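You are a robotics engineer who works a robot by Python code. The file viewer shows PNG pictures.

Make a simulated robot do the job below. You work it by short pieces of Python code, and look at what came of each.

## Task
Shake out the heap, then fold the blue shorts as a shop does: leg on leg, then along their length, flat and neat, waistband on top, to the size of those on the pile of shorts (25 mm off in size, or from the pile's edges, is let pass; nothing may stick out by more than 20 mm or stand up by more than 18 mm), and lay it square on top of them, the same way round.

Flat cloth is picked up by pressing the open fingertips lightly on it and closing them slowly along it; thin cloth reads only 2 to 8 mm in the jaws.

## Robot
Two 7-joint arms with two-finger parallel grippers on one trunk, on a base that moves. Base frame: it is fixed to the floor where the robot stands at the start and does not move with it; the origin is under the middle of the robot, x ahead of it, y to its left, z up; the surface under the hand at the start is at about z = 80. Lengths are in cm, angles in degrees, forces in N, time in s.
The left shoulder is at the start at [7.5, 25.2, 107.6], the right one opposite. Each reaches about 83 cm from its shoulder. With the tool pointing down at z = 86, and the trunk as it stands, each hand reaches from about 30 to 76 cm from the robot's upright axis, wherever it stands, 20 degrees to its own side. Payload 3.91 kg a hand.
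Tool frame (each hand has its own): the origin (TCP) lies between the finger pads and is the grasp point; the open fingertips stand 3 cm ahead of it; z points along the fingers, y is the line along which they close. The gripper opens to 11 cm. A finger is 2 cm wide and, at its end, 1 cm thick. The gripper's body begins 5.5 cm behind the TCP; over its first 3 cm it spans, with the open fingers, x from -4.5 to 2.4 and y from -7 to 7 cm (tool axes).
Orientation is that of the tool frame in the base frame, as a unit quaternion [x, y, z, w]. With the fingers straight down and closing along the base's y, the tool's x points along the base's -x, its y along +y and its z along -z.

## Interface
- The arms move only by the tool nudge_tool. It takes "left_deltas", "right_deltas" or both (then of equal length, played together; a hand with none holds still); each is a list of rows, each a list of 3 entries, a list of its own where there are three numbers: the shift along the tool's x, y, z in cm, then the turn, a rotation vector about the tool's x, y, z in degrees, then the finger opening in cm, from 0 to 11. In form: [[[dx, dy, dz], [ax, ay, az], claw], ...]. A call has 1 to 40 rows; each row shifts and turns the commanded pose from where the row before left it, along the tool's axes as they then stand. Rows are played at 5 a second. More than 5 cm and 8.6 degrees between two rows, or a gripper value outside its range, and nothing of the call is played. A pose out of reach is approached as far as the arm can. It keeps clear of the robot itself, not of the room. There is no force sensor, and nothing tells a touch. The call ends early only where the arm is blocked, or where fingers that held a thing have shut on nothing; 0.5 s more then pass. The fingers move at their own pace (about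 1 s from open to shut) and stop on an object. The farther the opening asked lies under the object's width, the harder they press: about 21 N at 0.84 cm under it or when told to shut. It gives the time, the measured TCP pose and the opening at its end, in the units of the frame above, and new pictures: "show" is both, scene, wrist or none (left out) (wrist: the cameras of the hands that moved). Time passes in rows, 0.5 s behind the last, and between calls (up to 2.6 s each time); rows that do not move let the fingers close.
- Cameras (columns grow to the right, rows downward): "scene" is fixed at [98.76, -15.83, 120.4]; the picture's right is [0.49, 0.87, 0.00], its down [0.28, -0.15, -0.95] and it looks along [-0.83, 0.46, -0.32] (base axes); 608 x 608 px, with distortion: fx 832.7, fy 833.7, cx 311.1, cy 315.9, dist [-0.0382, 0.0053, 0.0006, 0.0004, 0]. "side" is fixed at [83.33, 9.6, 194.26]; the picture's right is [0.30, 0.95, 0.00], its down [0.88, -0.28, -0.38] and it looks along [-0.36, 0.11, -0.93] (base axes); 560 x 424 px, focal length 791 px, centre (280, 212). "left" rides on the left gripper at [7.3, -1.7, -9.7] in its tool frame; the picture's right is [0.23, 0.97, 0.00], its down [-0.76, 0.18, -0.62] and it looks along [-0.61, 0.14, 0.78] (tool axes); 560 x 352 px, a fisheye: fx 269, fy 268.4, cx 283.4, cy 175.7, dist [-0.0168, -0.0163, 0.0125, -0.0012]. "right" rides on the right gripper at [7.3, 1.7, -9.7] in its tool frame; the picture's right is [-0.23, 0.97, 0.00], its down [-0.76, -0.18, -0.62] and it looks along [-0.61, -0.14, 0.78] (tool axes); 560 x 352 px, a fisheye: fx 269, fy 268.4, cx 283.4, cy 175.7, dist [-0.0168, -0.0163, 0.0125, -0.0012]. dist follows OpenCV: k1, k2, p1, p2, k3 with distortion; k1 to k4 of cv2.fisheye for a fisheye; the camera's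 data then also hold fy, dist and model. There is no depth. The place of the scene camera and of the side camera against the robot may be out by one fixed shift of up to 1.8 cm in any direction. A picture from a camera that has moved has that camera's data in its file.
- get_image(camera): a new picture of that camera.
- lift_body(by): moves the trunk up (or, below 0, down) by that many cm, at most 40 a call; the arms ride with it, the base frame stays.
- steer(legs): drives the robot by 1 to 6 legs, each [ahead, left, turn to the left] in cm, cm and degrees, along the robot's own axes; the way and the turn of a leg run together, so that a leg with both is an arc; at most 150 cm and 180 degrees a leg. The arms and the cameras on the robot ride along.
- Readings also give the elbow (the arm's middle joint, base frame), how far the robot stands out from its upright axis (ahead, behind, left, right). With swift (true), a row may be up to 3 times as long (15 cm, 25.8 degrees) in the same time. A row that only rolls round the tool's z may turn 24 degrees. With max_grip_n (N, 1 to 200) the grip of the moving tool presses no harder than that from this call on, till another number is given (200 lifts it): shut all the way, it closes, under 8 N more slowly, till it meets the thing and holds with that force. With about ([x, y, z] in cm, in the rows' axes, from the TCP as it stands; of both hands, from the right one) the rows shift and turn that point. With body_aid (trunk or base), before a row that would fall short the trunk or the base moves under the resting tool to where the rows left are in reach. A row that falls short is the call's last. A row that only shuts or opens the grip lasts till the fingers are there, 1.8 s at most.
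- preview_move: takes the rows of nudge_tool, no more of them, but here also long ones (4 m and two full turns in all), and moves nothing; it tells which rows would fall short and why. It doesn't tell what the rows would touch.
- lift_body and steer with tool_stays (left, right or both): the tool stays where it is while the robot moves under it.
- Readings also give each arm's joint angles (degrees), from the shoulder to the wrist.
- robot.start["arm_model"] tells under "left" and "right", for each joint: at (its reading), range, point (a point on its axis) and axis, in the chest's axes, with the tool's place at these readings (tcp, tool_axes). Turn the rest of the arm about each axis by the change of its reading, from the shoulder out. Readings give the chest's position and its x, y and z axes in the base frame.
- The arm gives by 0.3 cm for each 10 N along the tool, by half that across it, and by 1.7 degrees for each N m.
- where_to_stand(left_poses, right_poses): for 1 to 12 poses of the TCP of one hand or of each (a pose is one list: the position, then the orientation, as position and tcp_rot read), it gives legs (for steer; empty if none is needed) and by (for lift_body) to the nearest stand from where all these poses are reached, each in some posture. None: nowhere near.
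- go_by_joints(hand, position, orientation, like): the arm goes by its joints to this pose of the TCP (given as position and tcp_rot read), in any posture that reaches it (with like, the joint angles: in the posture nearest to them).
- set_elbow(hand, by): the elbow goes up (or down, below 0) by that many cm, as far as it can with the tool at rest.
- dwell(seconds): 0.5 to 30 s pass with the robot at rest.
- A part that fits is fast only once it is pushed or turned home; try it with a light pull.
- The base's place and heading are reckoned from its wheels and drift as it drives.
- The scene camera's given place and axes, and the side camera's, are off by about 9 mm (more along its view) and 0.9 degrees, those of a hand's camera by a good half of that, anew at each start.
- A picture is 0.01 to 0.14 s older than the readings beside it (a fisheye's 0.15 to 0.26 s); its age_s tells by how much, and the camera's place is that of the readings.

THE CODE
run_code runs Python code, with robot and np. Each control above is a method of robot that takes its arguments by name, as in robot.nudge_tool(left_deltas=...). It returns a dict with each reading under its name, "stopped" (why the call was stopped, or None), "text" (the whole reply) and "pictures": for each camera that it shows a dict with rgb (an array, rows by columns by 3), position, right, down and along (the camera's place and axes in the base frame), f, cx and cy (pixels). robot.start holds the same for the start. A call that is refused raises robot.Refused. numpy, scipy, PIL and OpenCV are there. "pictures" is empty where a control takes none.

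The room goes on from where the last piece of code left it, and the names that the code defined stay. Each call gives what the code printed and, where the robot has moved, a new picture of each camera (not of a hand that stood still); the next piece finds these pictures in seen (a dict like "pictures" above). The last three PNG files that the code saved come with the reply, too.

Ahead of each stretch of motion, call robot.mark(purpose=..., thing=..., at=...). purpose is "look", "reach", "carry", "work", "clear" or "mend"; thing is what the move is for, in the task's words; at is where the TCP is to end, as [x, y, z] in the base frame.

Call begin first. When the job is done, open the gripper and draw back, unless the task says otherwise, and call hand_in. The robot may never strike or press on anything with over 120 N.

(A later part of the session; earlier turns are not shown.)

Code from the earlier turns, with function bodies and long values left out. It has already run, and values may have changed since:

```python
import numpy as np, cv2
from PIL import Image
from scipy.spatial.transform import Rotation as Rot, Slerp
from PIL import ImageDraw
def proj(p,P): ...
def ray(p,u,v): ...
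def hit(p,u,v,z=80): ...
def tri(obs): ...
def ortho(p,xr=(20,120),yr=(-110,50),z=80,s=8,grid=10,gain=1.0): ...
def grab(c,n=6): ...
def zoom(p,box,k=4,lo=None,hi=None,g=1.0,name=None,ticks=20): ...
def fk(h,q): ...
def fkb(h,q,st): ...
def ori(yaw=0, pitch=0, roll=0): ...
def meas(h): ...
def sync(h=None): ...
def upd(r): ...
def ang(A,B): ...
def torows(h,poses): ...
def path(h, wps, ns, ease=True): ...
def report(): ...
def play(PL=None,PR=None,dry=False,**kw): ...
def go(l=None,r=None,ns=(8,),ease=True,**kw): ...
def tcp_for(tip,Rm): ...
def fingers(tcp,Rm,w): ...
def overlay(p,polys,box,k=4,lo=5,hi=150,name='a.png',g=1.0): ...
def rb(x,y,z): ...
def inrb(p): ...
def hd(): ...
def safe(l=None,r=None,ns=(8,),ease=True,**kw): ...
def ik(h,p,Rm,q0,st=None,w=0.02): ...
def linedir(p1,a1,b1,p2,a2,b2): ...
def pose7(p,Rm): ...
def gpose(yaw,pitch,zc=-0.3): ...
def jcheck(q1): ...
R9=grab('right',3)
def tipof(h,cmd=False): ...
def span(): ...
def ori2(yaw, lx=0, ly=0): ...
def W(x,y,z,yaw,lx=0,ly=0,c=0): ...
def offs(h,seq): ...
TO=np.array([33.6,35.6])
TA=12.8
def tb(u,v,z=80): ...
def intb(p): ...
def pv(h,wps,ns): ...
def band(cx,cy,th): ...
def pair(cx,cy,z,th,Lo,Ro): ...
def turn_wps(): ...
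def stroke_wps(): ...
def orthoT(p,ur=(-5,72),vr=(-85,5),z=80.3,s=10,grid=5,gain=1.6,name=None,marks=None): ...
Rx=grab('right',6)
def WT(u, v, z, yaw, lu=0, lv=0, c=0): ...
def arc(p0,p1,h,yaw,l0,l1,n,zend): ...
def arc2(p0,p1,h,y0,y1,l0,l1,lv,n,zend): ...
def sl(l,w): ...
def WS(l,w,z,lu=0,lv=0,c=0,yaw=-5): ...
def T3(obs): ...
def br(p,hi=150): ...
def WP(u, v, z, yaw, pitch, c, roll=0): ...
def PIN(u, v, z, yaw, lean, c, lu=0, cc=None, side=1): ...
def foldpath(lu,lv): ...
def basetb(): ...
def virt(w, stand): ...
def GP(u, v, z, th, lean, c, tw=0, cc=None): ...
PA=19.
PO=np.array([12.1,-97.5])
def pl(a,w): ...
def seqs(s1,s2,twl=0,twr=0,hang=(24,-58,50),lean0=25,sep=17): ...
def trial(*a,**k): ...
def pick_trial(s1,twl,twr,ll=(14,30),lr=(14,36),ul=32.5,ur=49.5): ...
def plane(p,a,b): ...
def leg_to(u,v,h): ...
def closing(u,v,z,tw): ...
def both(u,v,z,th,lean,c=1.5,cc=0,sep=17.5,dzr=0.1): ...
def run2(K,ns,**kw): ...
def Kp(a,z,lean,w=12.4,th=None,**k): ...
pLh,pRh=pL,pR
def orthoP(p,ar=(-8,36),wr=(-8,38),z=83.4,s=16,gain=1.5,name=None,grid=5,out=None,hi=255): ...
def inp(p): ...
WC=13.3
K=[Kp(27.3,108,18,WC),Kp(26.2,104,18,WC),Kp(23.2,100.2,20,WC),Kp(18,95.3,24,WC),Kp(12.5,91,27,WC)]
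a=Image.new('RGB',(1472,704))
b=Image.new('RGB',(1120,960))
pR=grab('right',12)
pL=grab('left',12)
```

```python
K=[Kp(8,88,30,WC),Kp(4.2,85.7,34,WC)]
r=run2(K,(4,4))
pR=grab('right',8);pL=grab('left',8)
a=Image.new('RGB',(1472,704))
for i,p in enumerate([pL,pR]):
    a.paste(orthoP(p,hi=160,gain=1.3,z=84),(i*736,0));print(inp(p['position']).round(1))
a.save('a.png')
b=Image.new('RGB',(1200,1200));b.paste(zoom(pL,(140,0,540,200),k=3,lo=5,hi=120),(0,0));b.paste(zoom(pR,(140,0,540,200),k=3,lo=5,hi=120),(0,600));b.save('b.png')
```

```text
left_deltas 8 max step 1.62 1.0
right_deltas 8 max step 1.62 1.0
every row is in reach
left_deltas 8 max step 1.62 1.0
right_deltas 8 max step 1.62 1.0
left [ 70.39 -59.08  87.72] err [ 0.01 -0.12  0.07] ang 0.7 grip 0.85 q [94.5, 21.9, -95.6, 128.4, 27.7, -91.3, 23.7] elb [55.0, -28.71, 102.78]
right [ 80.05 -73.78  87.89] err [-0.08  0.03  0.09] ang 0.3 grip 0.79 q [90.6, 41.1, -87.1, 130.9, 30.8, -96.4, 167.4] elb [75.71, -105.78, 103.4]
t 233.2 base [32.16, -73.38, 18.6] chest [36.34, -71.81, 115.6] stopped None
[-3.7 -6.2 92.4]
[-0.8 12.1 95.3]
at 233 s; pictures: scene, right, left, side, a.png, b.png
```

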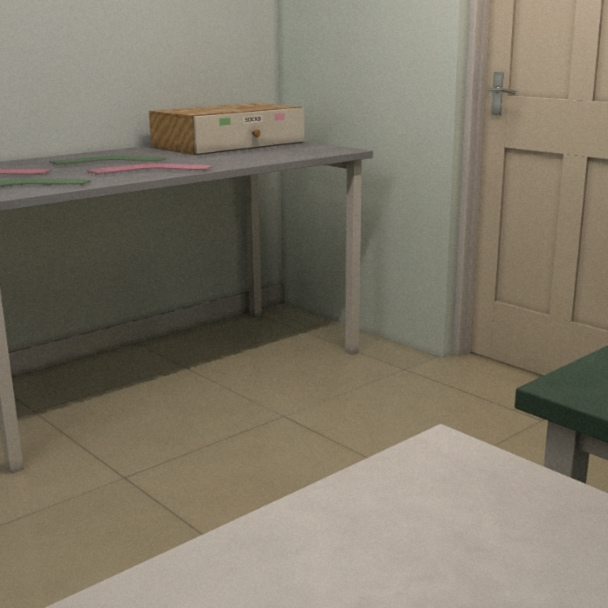

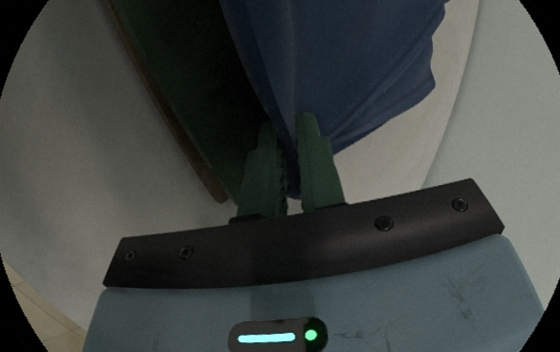

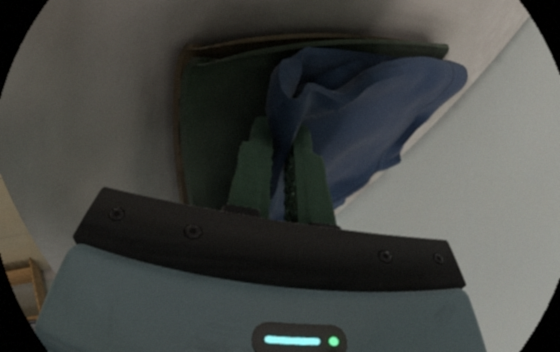

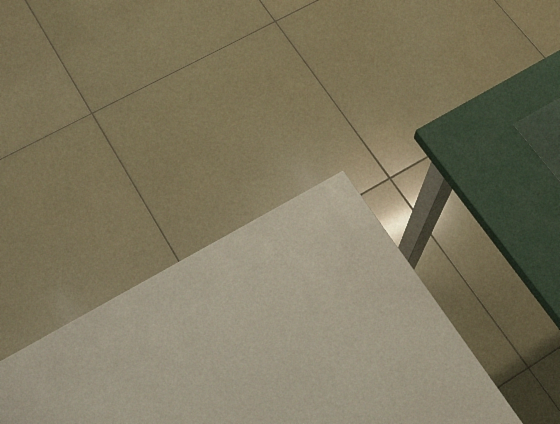

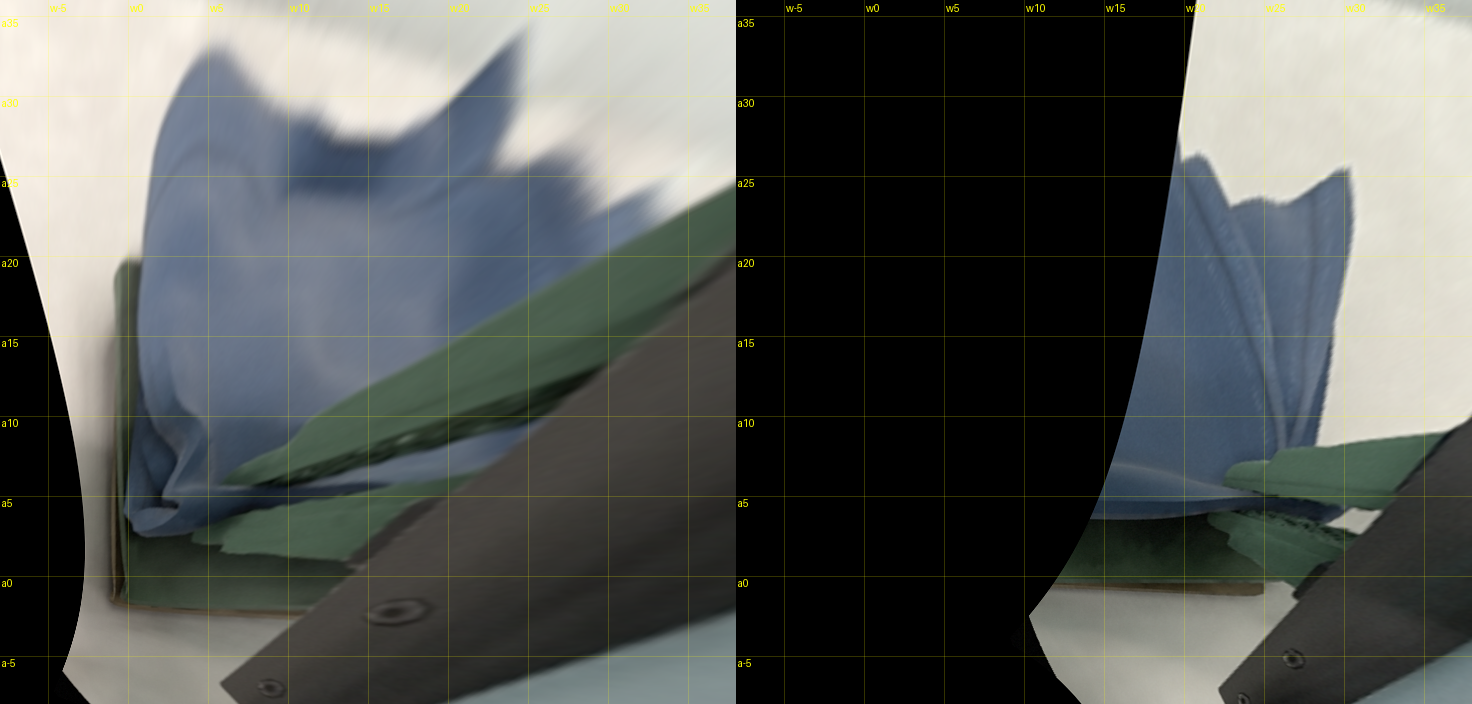

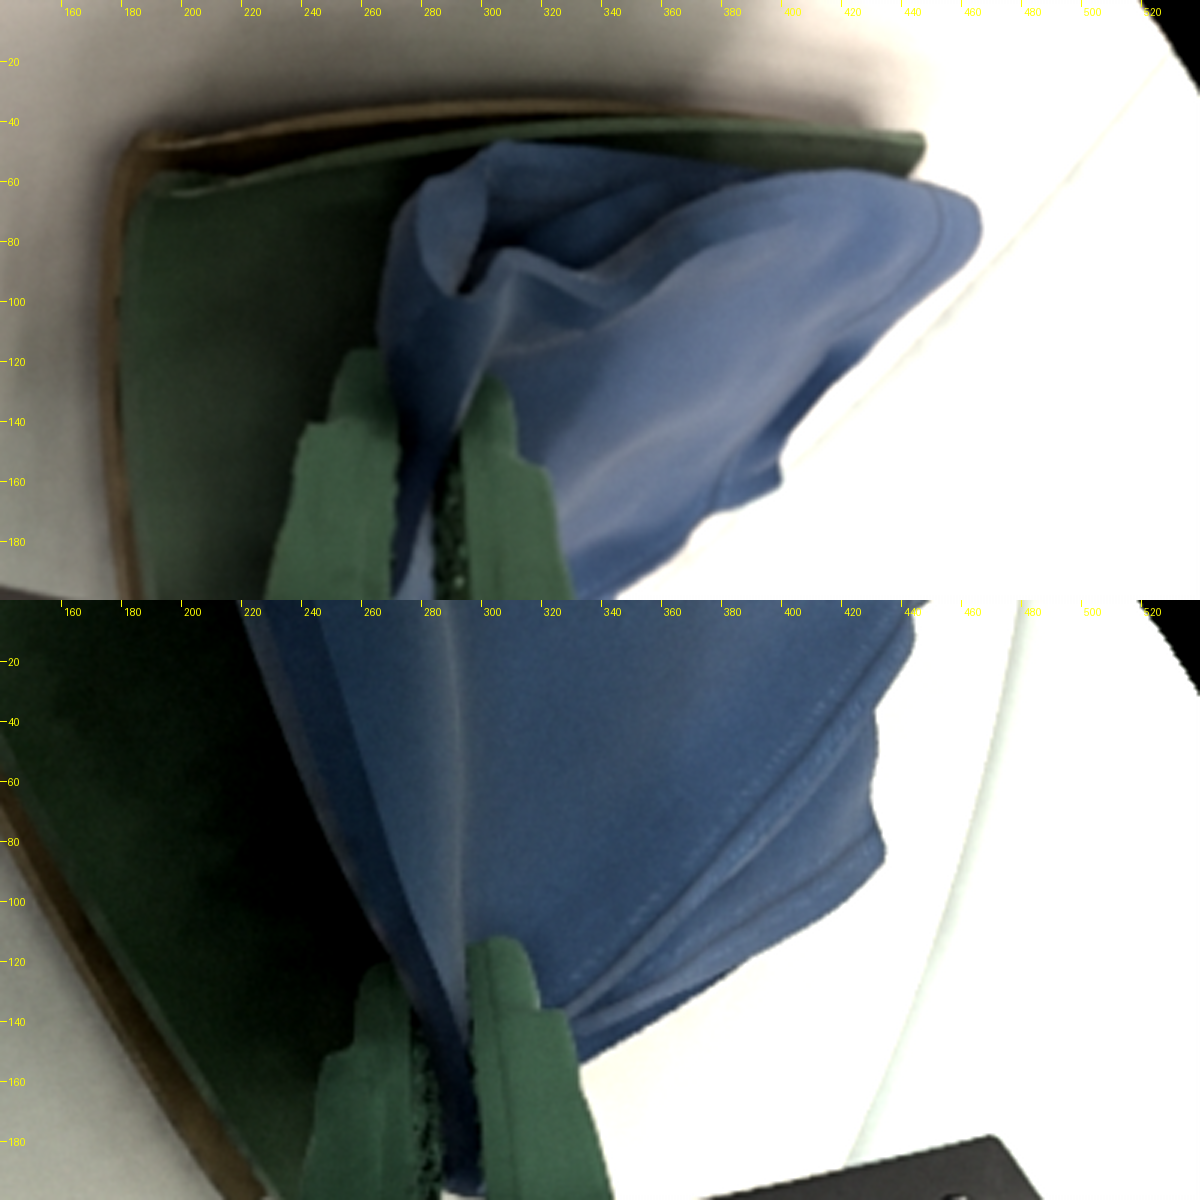

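```python
k0=Kp(3.4,85.5,35,WC)
def opened(w,c,back=0,c0=1.5):
    p,Rm,_=w;return (p+(c-0.9)/2*Rm[:,1]-back*Rm[:,2],Rm,c)
k1=(opened(k0[0],3),opened(k0[1],3));k2=(opened(k0[0],3.4,5),opened(k0[1],3.4,5))
k3=(GP(*pl(11,-1),101,PA+10,10,9,8),GP(*pl(13,20),103,PA+14,10,9,8))
robot.mark(purpose='clear',thing='folded blue shorts on the pile',at=[float(x) for x in k3[1][0]])
r=run2([k0,k1,k2,k3],(2,3,4,8))
pR=grab('right',8);pL=grab('left',8)
a=Image.new('RGB',(1472,704))
for i,p in enumerate([pL,pR]):
    a.paste(orthoP(p,hi=160,gain=1.3,z=84.5),(i*736,0));print(inp(p['position']).round(1))
a.save('a.png')
b=Image.new('RGB',(1200,1200));b.paste(zoom(pL,(80,0,480,200),k=3,lo=5,hi=120),(0,0));b.paste(zoom(pR,(80,0,480,200),k=3,lo=5,hi=120),(0,600));b.save('b.png')
```

```text
left_deltas 17 max step 2.14 3.75
right_deltas 17 max step 2.49 3.74
every row is in reach
left_deltas 17 max step 2.14 3.75
right_deltas 17 max step 2.49 3.74
left [ 71.89 -53.17 103.17] err [ 0.03 -0.03  0.03] ang 0.5 grip 9.04 q [113.1, 25.9, -74.2, 116.3, 82.2, -100.4, 20.5] elb [55.63, -26.0, 114.01]
right [ 84.75 -70.23 105.17] err [-0.09 -0.03  0.03] ang 0.2 grip 9.01 q [118.4, 33.5, -77.4, 106.5, 83.2, -101.5, 135.0] elb [79.1, -100.7, 116.58]
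t 237.2 base [32.15, -73.38, 18.6] chest [36.34, -71.84, 115.53] stopped None
[  1.5  -8.4 111.4]
[  6.1  12.4 114. ]
at 237 s; pictures: scene, right, left, side, a.png, b.png
```

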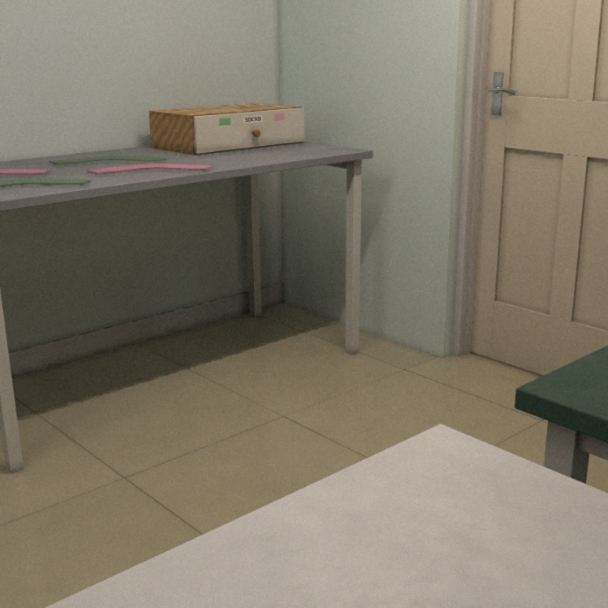

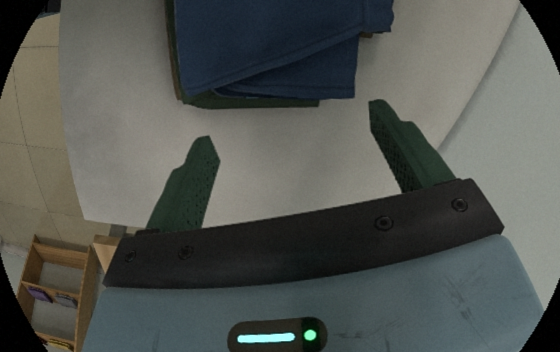

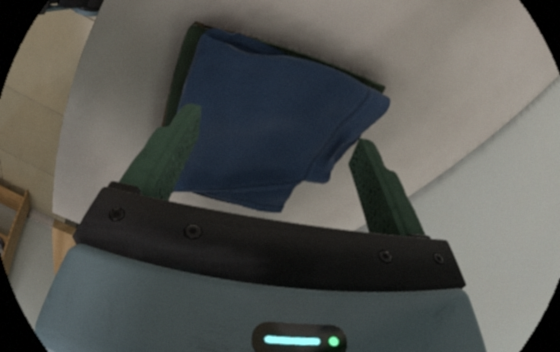

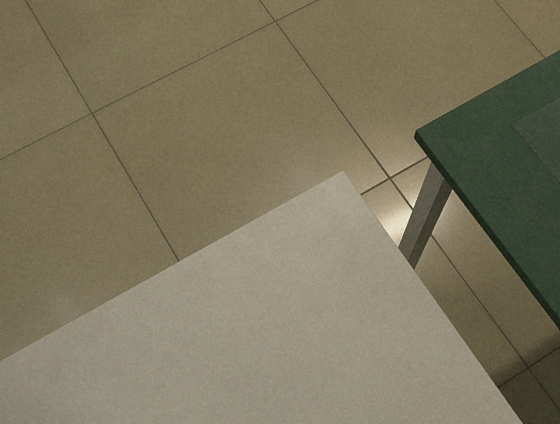

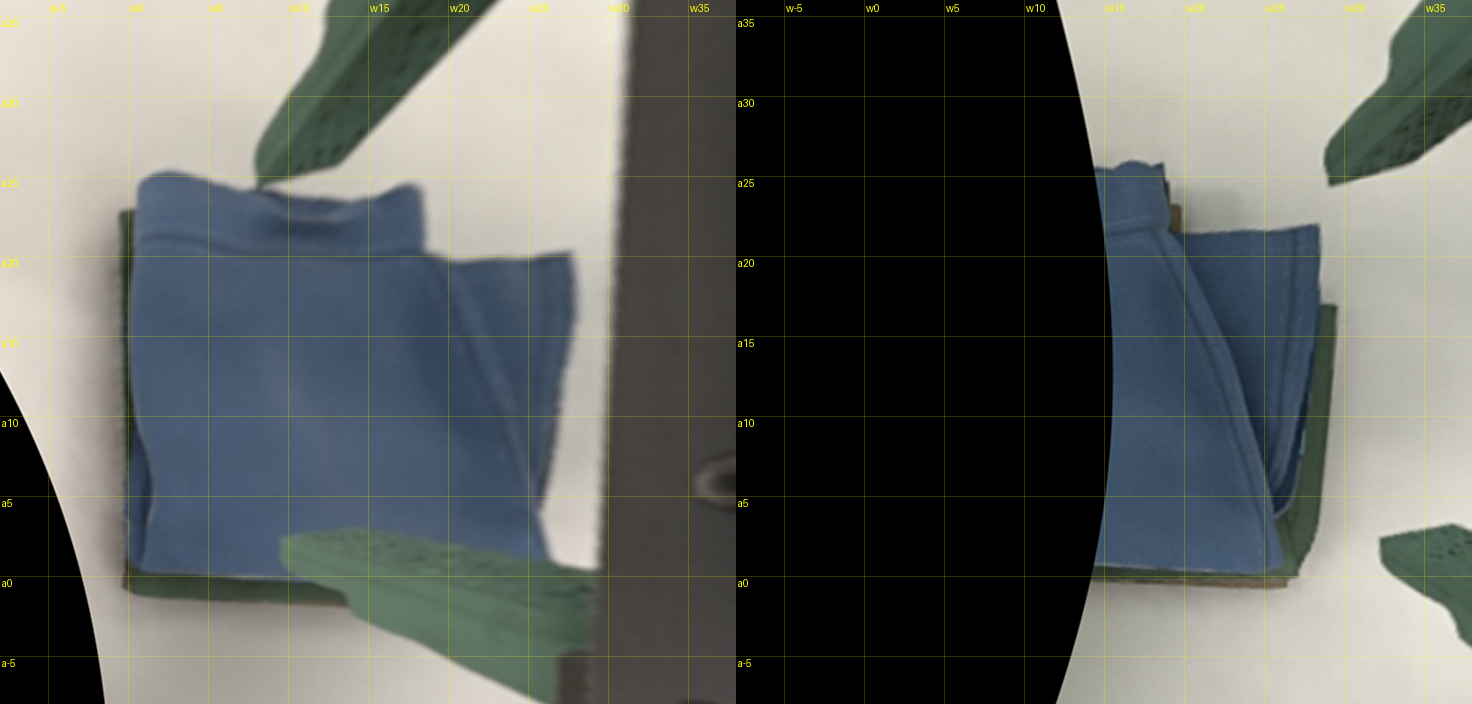

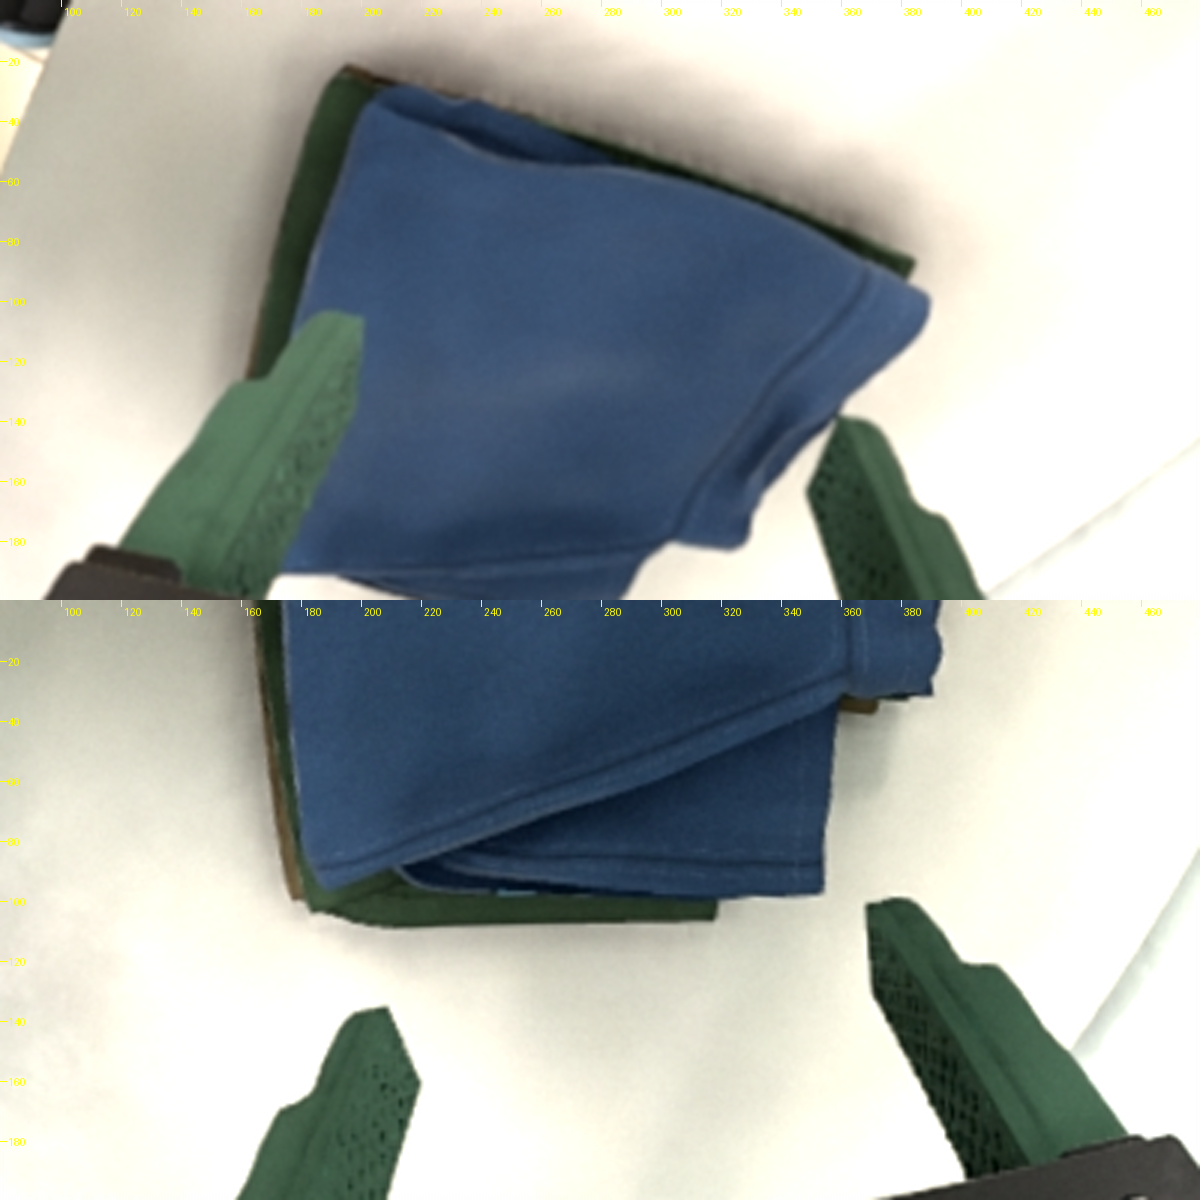

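```python
pRa,pLa=pR,pL
def PP(a,w,z,yaw,la=0,lw=0,c=0):
    H=Rot.from_euler('z',TA+PA,degrees=True).as_matrix()
    Rm=H@Rot.from_rotvec(np.radians([-lw,-la,0])).as_matrix()@ori(yaw);return (tcp_for(tb(*pl(a,w),z),Rm),Rm,c)
wl=PP(17,-0.5,88,-90,0,24,8);wr=PP(16,28.5,94,0,6,-2,10)
robot.mark(purpose='reach',thing='waistband of the blue shorts on the pile',at=[float(x) for x in wl[0]])
r=safe(l=[wl],r=[wr],ns=(11,))
pR=grab('right',10);pL=grab('left',10);pRb,pLb=pR,pL
a=Image.new('RGB',(1472,704))
for i,p in enumerate([pL,pR]):
    a.paste(orthoP(p,hi=160,gain=1.3,z=84),(i*736,0));print(inp(p['position']).round(1))
a.save('a.png')
b=Image.new('RGB',(1400,1150));b.paste(zoom(pL,(0,0,560,230),k=2.5,lo=5,hi=120),(0,0));b.paste(zoom(pR,(0,0,560,230),k=2.5,lo=5,hi=120),(0,575));b.save('b.png')
```

```text
left_deltas 11 max step 1.96 2.0
right_deltas 11 max step 1.61 6.97
every row is in reach
left_deltas 11 max step 1.96 2.0
right_deltas 11 max step 1.61 6.97
left [ 80.47 -46.39  90.73] err [-0.07 -0.01 -0.01] ang 0.4 grip 8.14 q [94.5, 34.3, -71.7, 95.6, 81.1, -74.5, -19.9] elb [50.59, -22.99, 105.01]
right [ 95.32 -72.85  97.02] err [-0.09 -0.01  0.04] ang 0.2 grip 9.91 q [111.0, 34.3, -80.3, 82.2, 83.5, -90.4, 34.2] elb [79.0, -101.2, 112.79]
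t 240.0 base [32.15, -73.38, 18.6] chest [36.32, -71.84, 115.58] stopped None
[ 15.2 -12.4  96.6]
[  7.4  27.2 106. ]
at 240 s; pictures: scene, right, left, side, a.png, b.png
```

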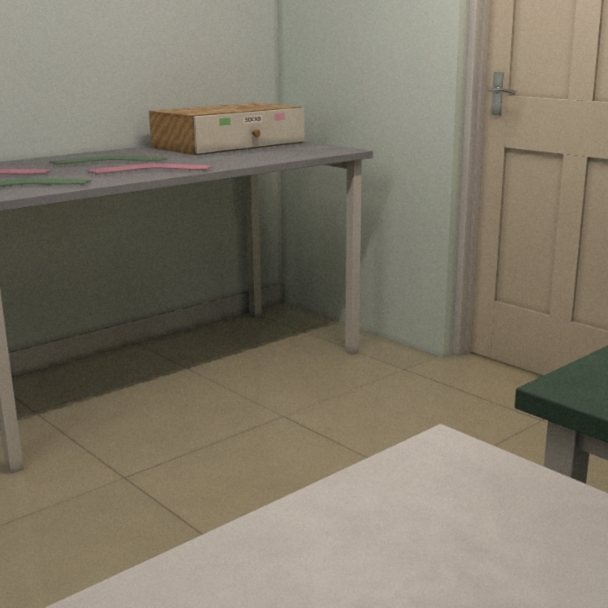

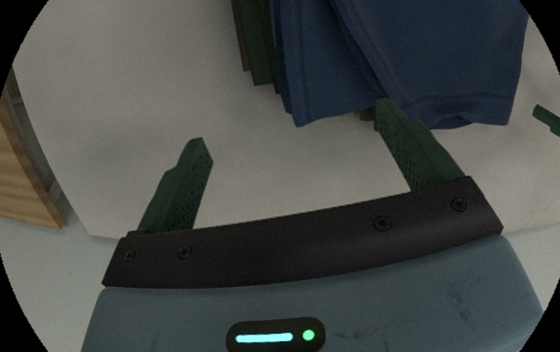

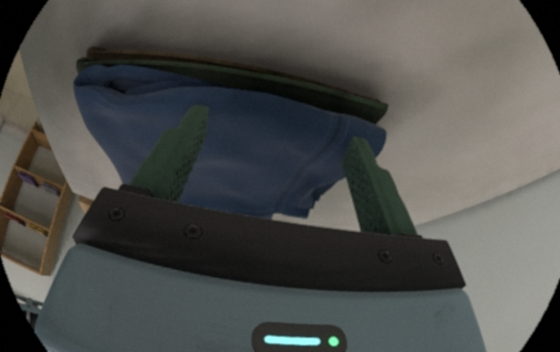

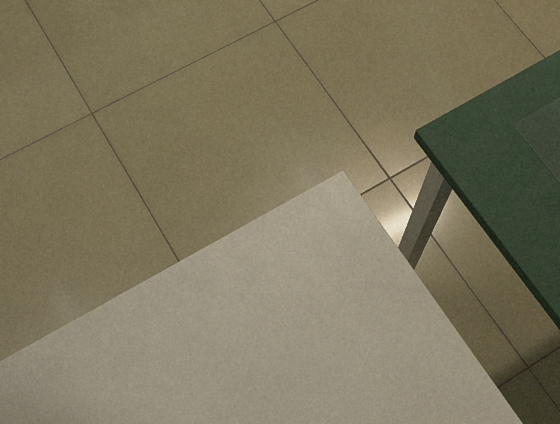

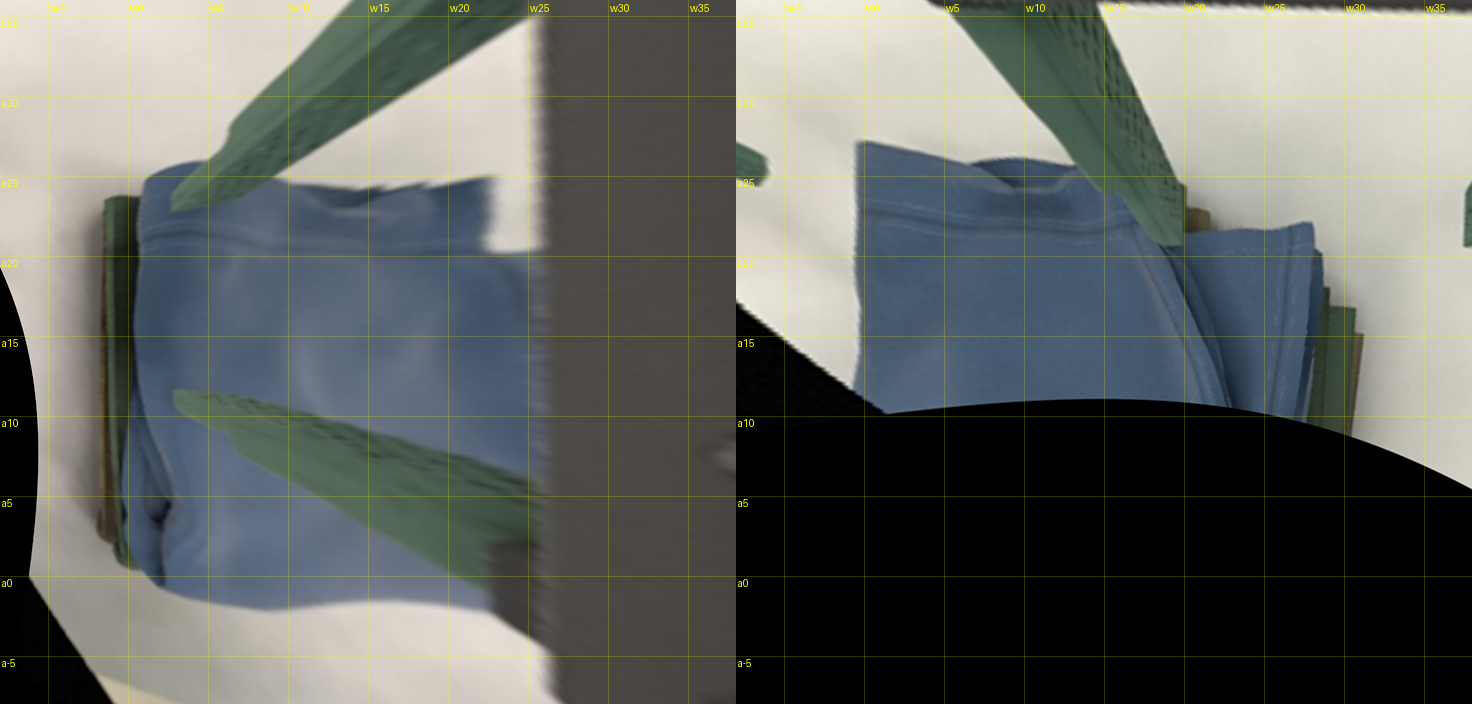

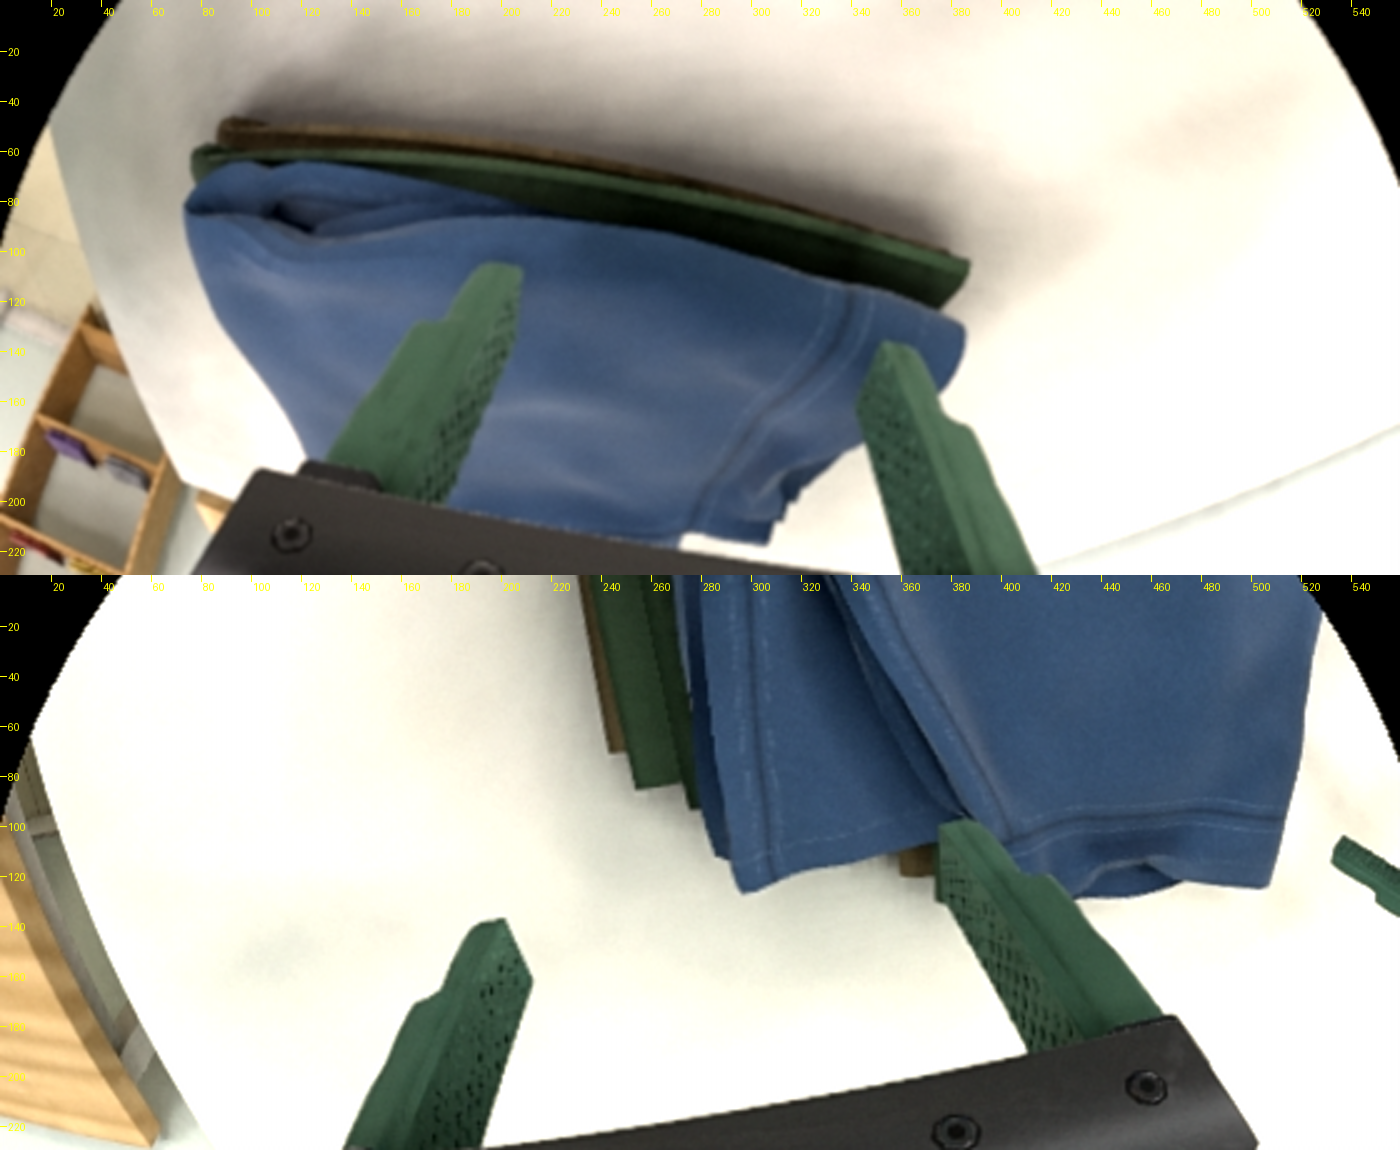

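```python
def T(n,obs):
    q,e=tri(obs);print(n.ljust(22),inp(q).round(2),e.round(2))
T('R blue hem top leg',[(pRa,354,97),(pRb,296,126)])
T('R green low hem',[(pRa,318,106),(pRb,254,85)])
T('R brown band corner',[(pRa,372,37),(pRb,360,120)])
T('R band seam right',[(pRa,362,27),(pRb,402,107)])
T('L green far left',[(pLa,384,86),(pLb,387,104)])
T('L band seam left',[(pLa,368,90),(pLb,340,114)])
T('L band left top',[(pLa,389,100),(pLb,385,133)])
T('L band right corner',[(pLa,327,181),(pLb,306,217)])
T('L seam right end',[(pLa,303,179),(pLb,272,212)])
T('L green near left',[(pLa,191,25),(pLb,78,60)])
T('L blue near left top',[(pLa,202,35),(pLb,74,83)])
a=Image.new('RGB',(1500,1300))
a.paste(zoom(pRa,(290,0,410,115),k=6,lo=5,hi=110,ticks=10),(0,0));a.paste(zoom(pRb,(235,50,415,140),k=4.2,lo=5,hi=110,ticks=10),(740,0))
a.paste(zoom(pLa,(275,70,400,220),k=4,lo=5,hi=120,ticks=10),(0,700));a.paste(zoom(pLb,(255,85,400,225),k=4.2,lo=5,hi=120,ticks=10),(740,700));a.save('a.png')
```

```text
R blue hem top leg     [21.55 27.99 85.01] [0.18 0.18]
R green low hem        [17.88 31.11 81.62] [0.15 0.15]
R brown band corner    [25.47 20.65 80.44] [0.15 0.15]
R band seam right      [20.58 18.06 86.46] [0.09 0.09]
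L green far left       [24.64  0.14 82.06] [0.1 0.1]
L band seam left       [21.09  0.94 83.95] [0.16 0.16]
L band left top        [24.58  0.85 84.54] [0.02 0.02]
L band right corner    [23.09 16.11 86.19] [0.08 0.08]
L seam right end       [19.21 16.75 86.05] [0.02 0.02]
L green near left      [-1.14  0.98 82.13] [0.11 0.11]
L blue near left top   [ 0.49  0.88 84.91] [0.09 0.09]
at 240 s; pictures: a.png
```

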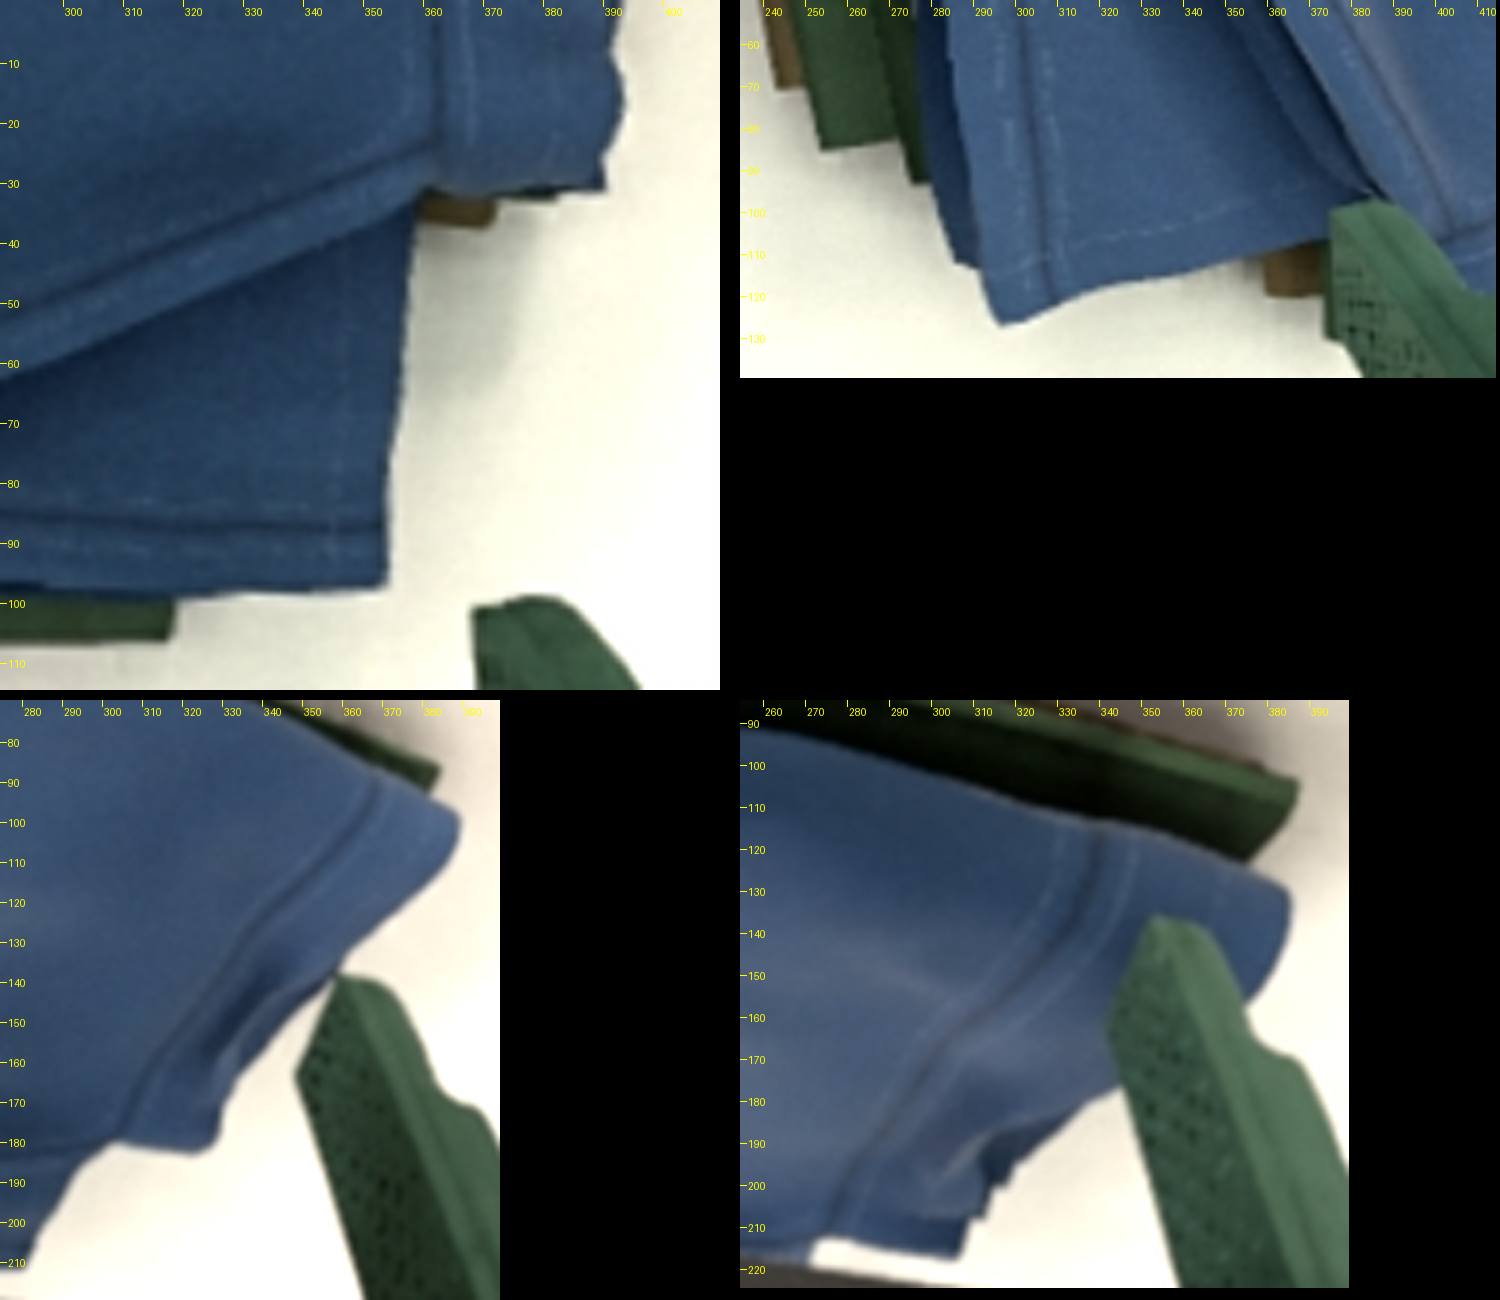

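```python
wl=PP(22,9,88.5,0,8,0,11);wr=PP(15.5,25.3,87,0,4,-16,1.2)
robot.mark(purpose='reach',thing='waistband and leg corner of the blue shorts',at=[float(x) for x in wl[0]])
r=safe(l=[PP(20,4,91,-45,4,12,10),wl],r=[PP(15.7,27,91,0,5,-9,5),wr],ns=(6,6))
pR=grab('right',10);pL=grab('left',10);pRc,pLc=pR,pL
a=Image.new('RGB',(1472,704))
for i,p in enumerate([pL,pR]):
    a.paste(orthoP(p,hi=160,gain=1.3,z=85),(i*736,0));print(inp(p['position']).round(1))
a.save('a.png')
b=Image.new('RGB',(1400,1150));b.paste(zoom(pL,(0,0,560,230),k=2.5,lo=5,hi=120),(0,0));b.paste(zoom(pR,(0,0,560,230),k=2.5,lo=5,hi=120),(0,575));b.save('b.png')
```

```text
left_deltas 12 max step 1.32 7.64
right_deltas 12 max step 0.88 1.18
every row is in reach
left_deltas 12 max step 1.32 7.64
right_deltas 12 max step 0.88 1.18
left [ 89.99 -53.05  91.5 ] err [-0.1   0.02  0.03] ang 0.2 grip 11.0 q [104.4, 2.5, -77.4, 60.3, 66.6, -91.6, 68.6] elb [61.5, -38.19, 108.58]
right [ 93.65 -70.95  89.96] err [-0.12 -0.01  0.08] ang 0.2 grip 1.17 q [101.7, 35.2, -78.3, 79.7, 89.9, -79.5, 29.3] elb [78.19, -101.9, 108.1]
t 243.0 base [32.15, -73.38, 18.6] chest [36.33, -71.81, 115.51] stopped None
[ 12.9  10.6 100.1]
[ 7.2 27.  99.2]
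at 243 s; pictures: scene, right, left, side, a.png, b.png
```

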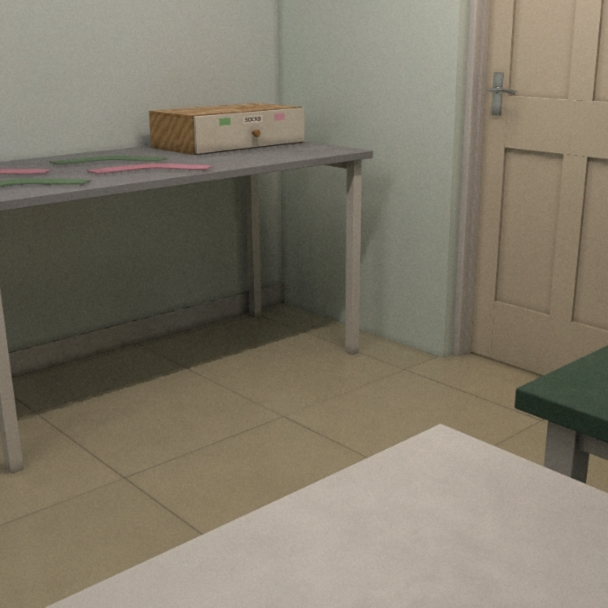

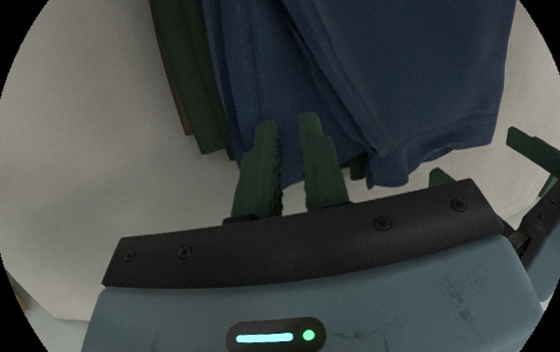

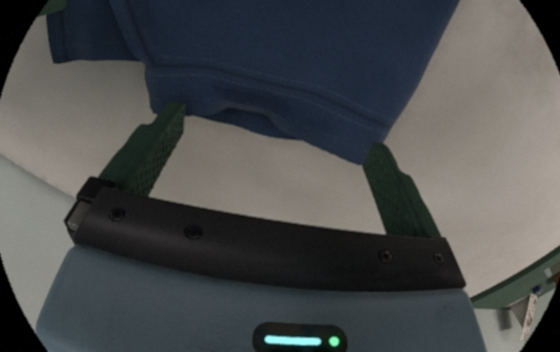

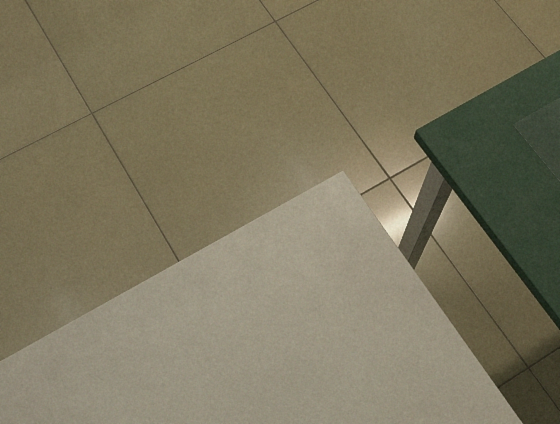

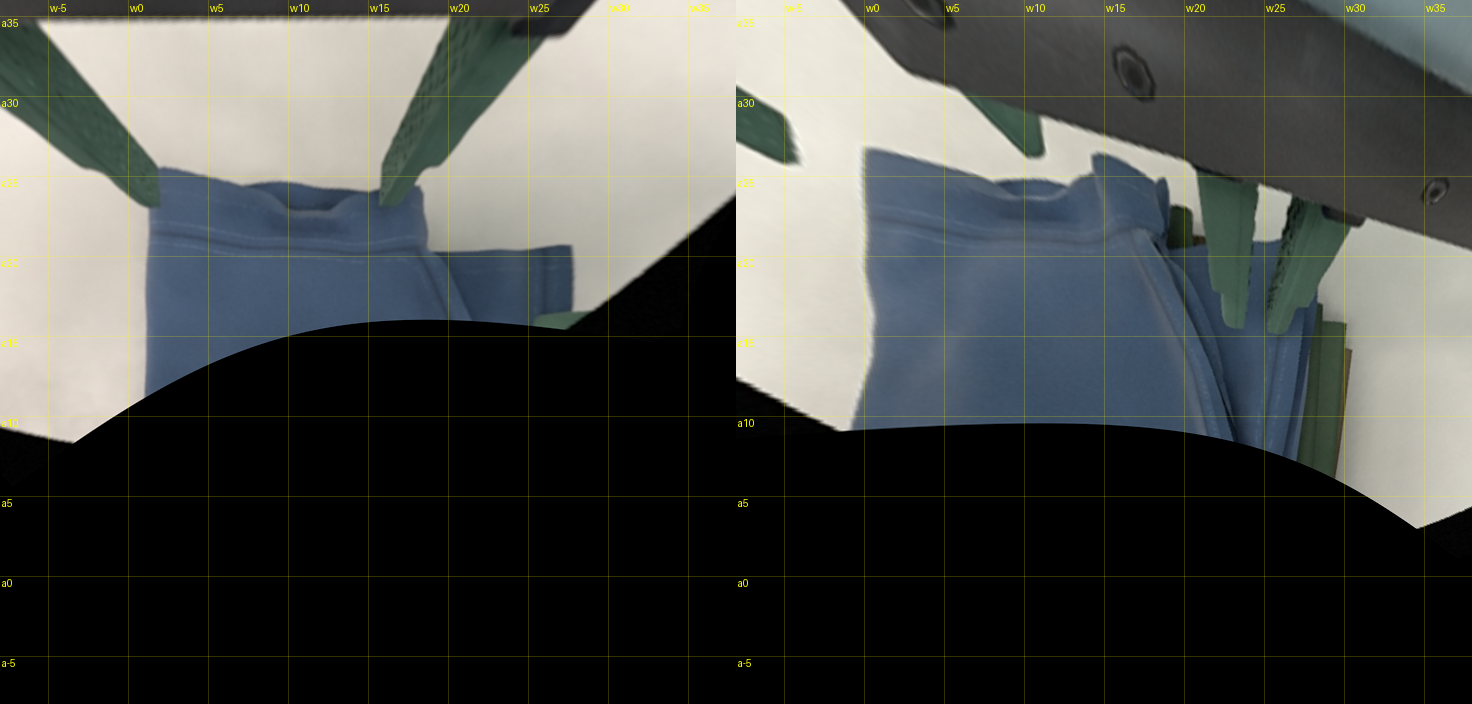

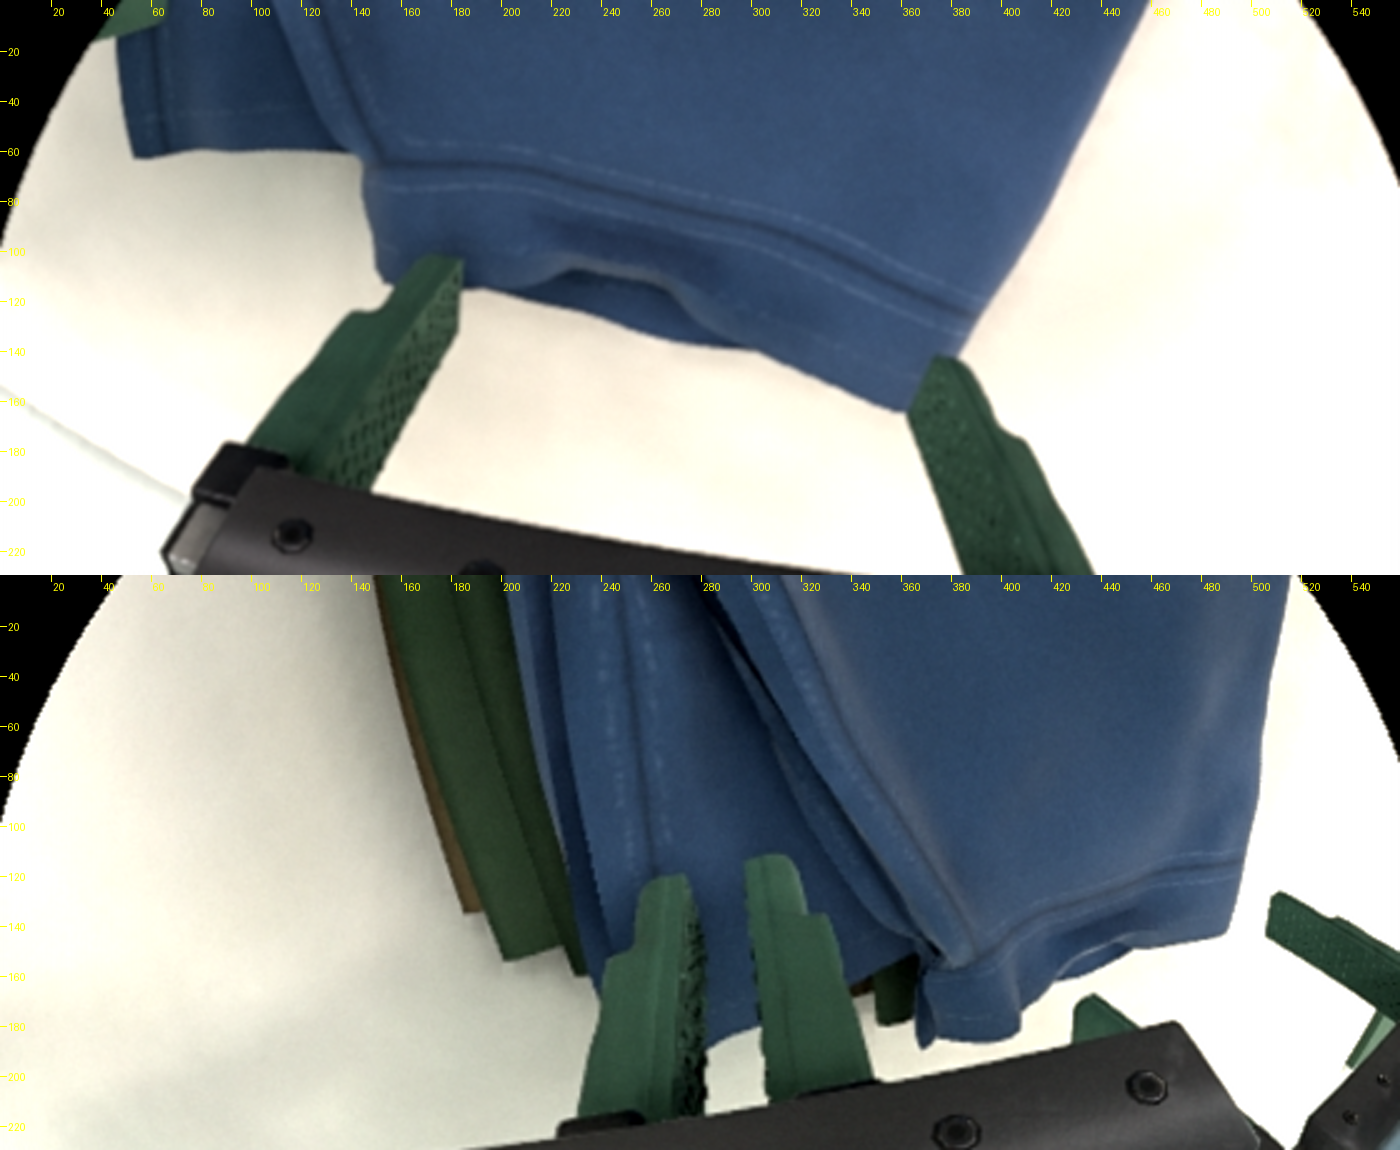

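```python
robot.mark(purpose='work',thing='waistband and leg corner of the blue shorts (press flat)',at=[float(x) for x in PP(22.6,9.8,84,0,4,0,11)[0]])
r=safe(l=[PP(22.6,9.8,85.6,0,5,0,11),PP(22.6,9.8,84.0,0,4,0,11)],r=[PP(15.5,25.2,85.5,0,3,-16,1.2),PP(15.5,25.2,84.2,0,2,-16,1.2)],ns=(3,3))
pR=grab('right',8);pL=grab('left',8)
b=Image.new('RGB',(1400,1150));b.paste(zoom(pL,(0,0,560,230),k=2.5,lo=5,hi=120),(0,0));b.paste(zoom(pR,(0,0,560,230),k=2.5,lo=5,hi=120),(0,575));b.save('b.png')
print(inp(tipof('left')),inp(tipof('right')))
```

```text
left_deltas 6 max step 1.23 1.0
right_deltas 6 max step 0.56 0.33
every row is in reach
left_deltas 6 max step 1.23 1.0
right_deltas 6 max step 0.56 0.33
left [ 91.07 -53.43  87.13] err [-0.12 -0.1   0.14] ang 0.4 grip 11.0 q [101.4, -2.5, -77.1, 48.0, 66.7, -87.8, 62.0] elb [61.89, -41.11, 107.03]
right [ 93.75 -70.84  87.39] err [-0.05 -0.04  0.31] ang 0.3 grip 1.15 q [99.6, 33.2, -78.7, 75.8, 89.7, -79.2, 26.9] elb [78.19, -100.9, 106.9]
t 244.5 base [32.15, -73.38, 18.6] chest [36.31, -71.85, 115.52] stopped None
[22.4570732   9.83724995 84.13859774] [15.44931405 25.19368459 84.51168284]
at 245 s; pictures: scene, right, left, side, b.png
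```

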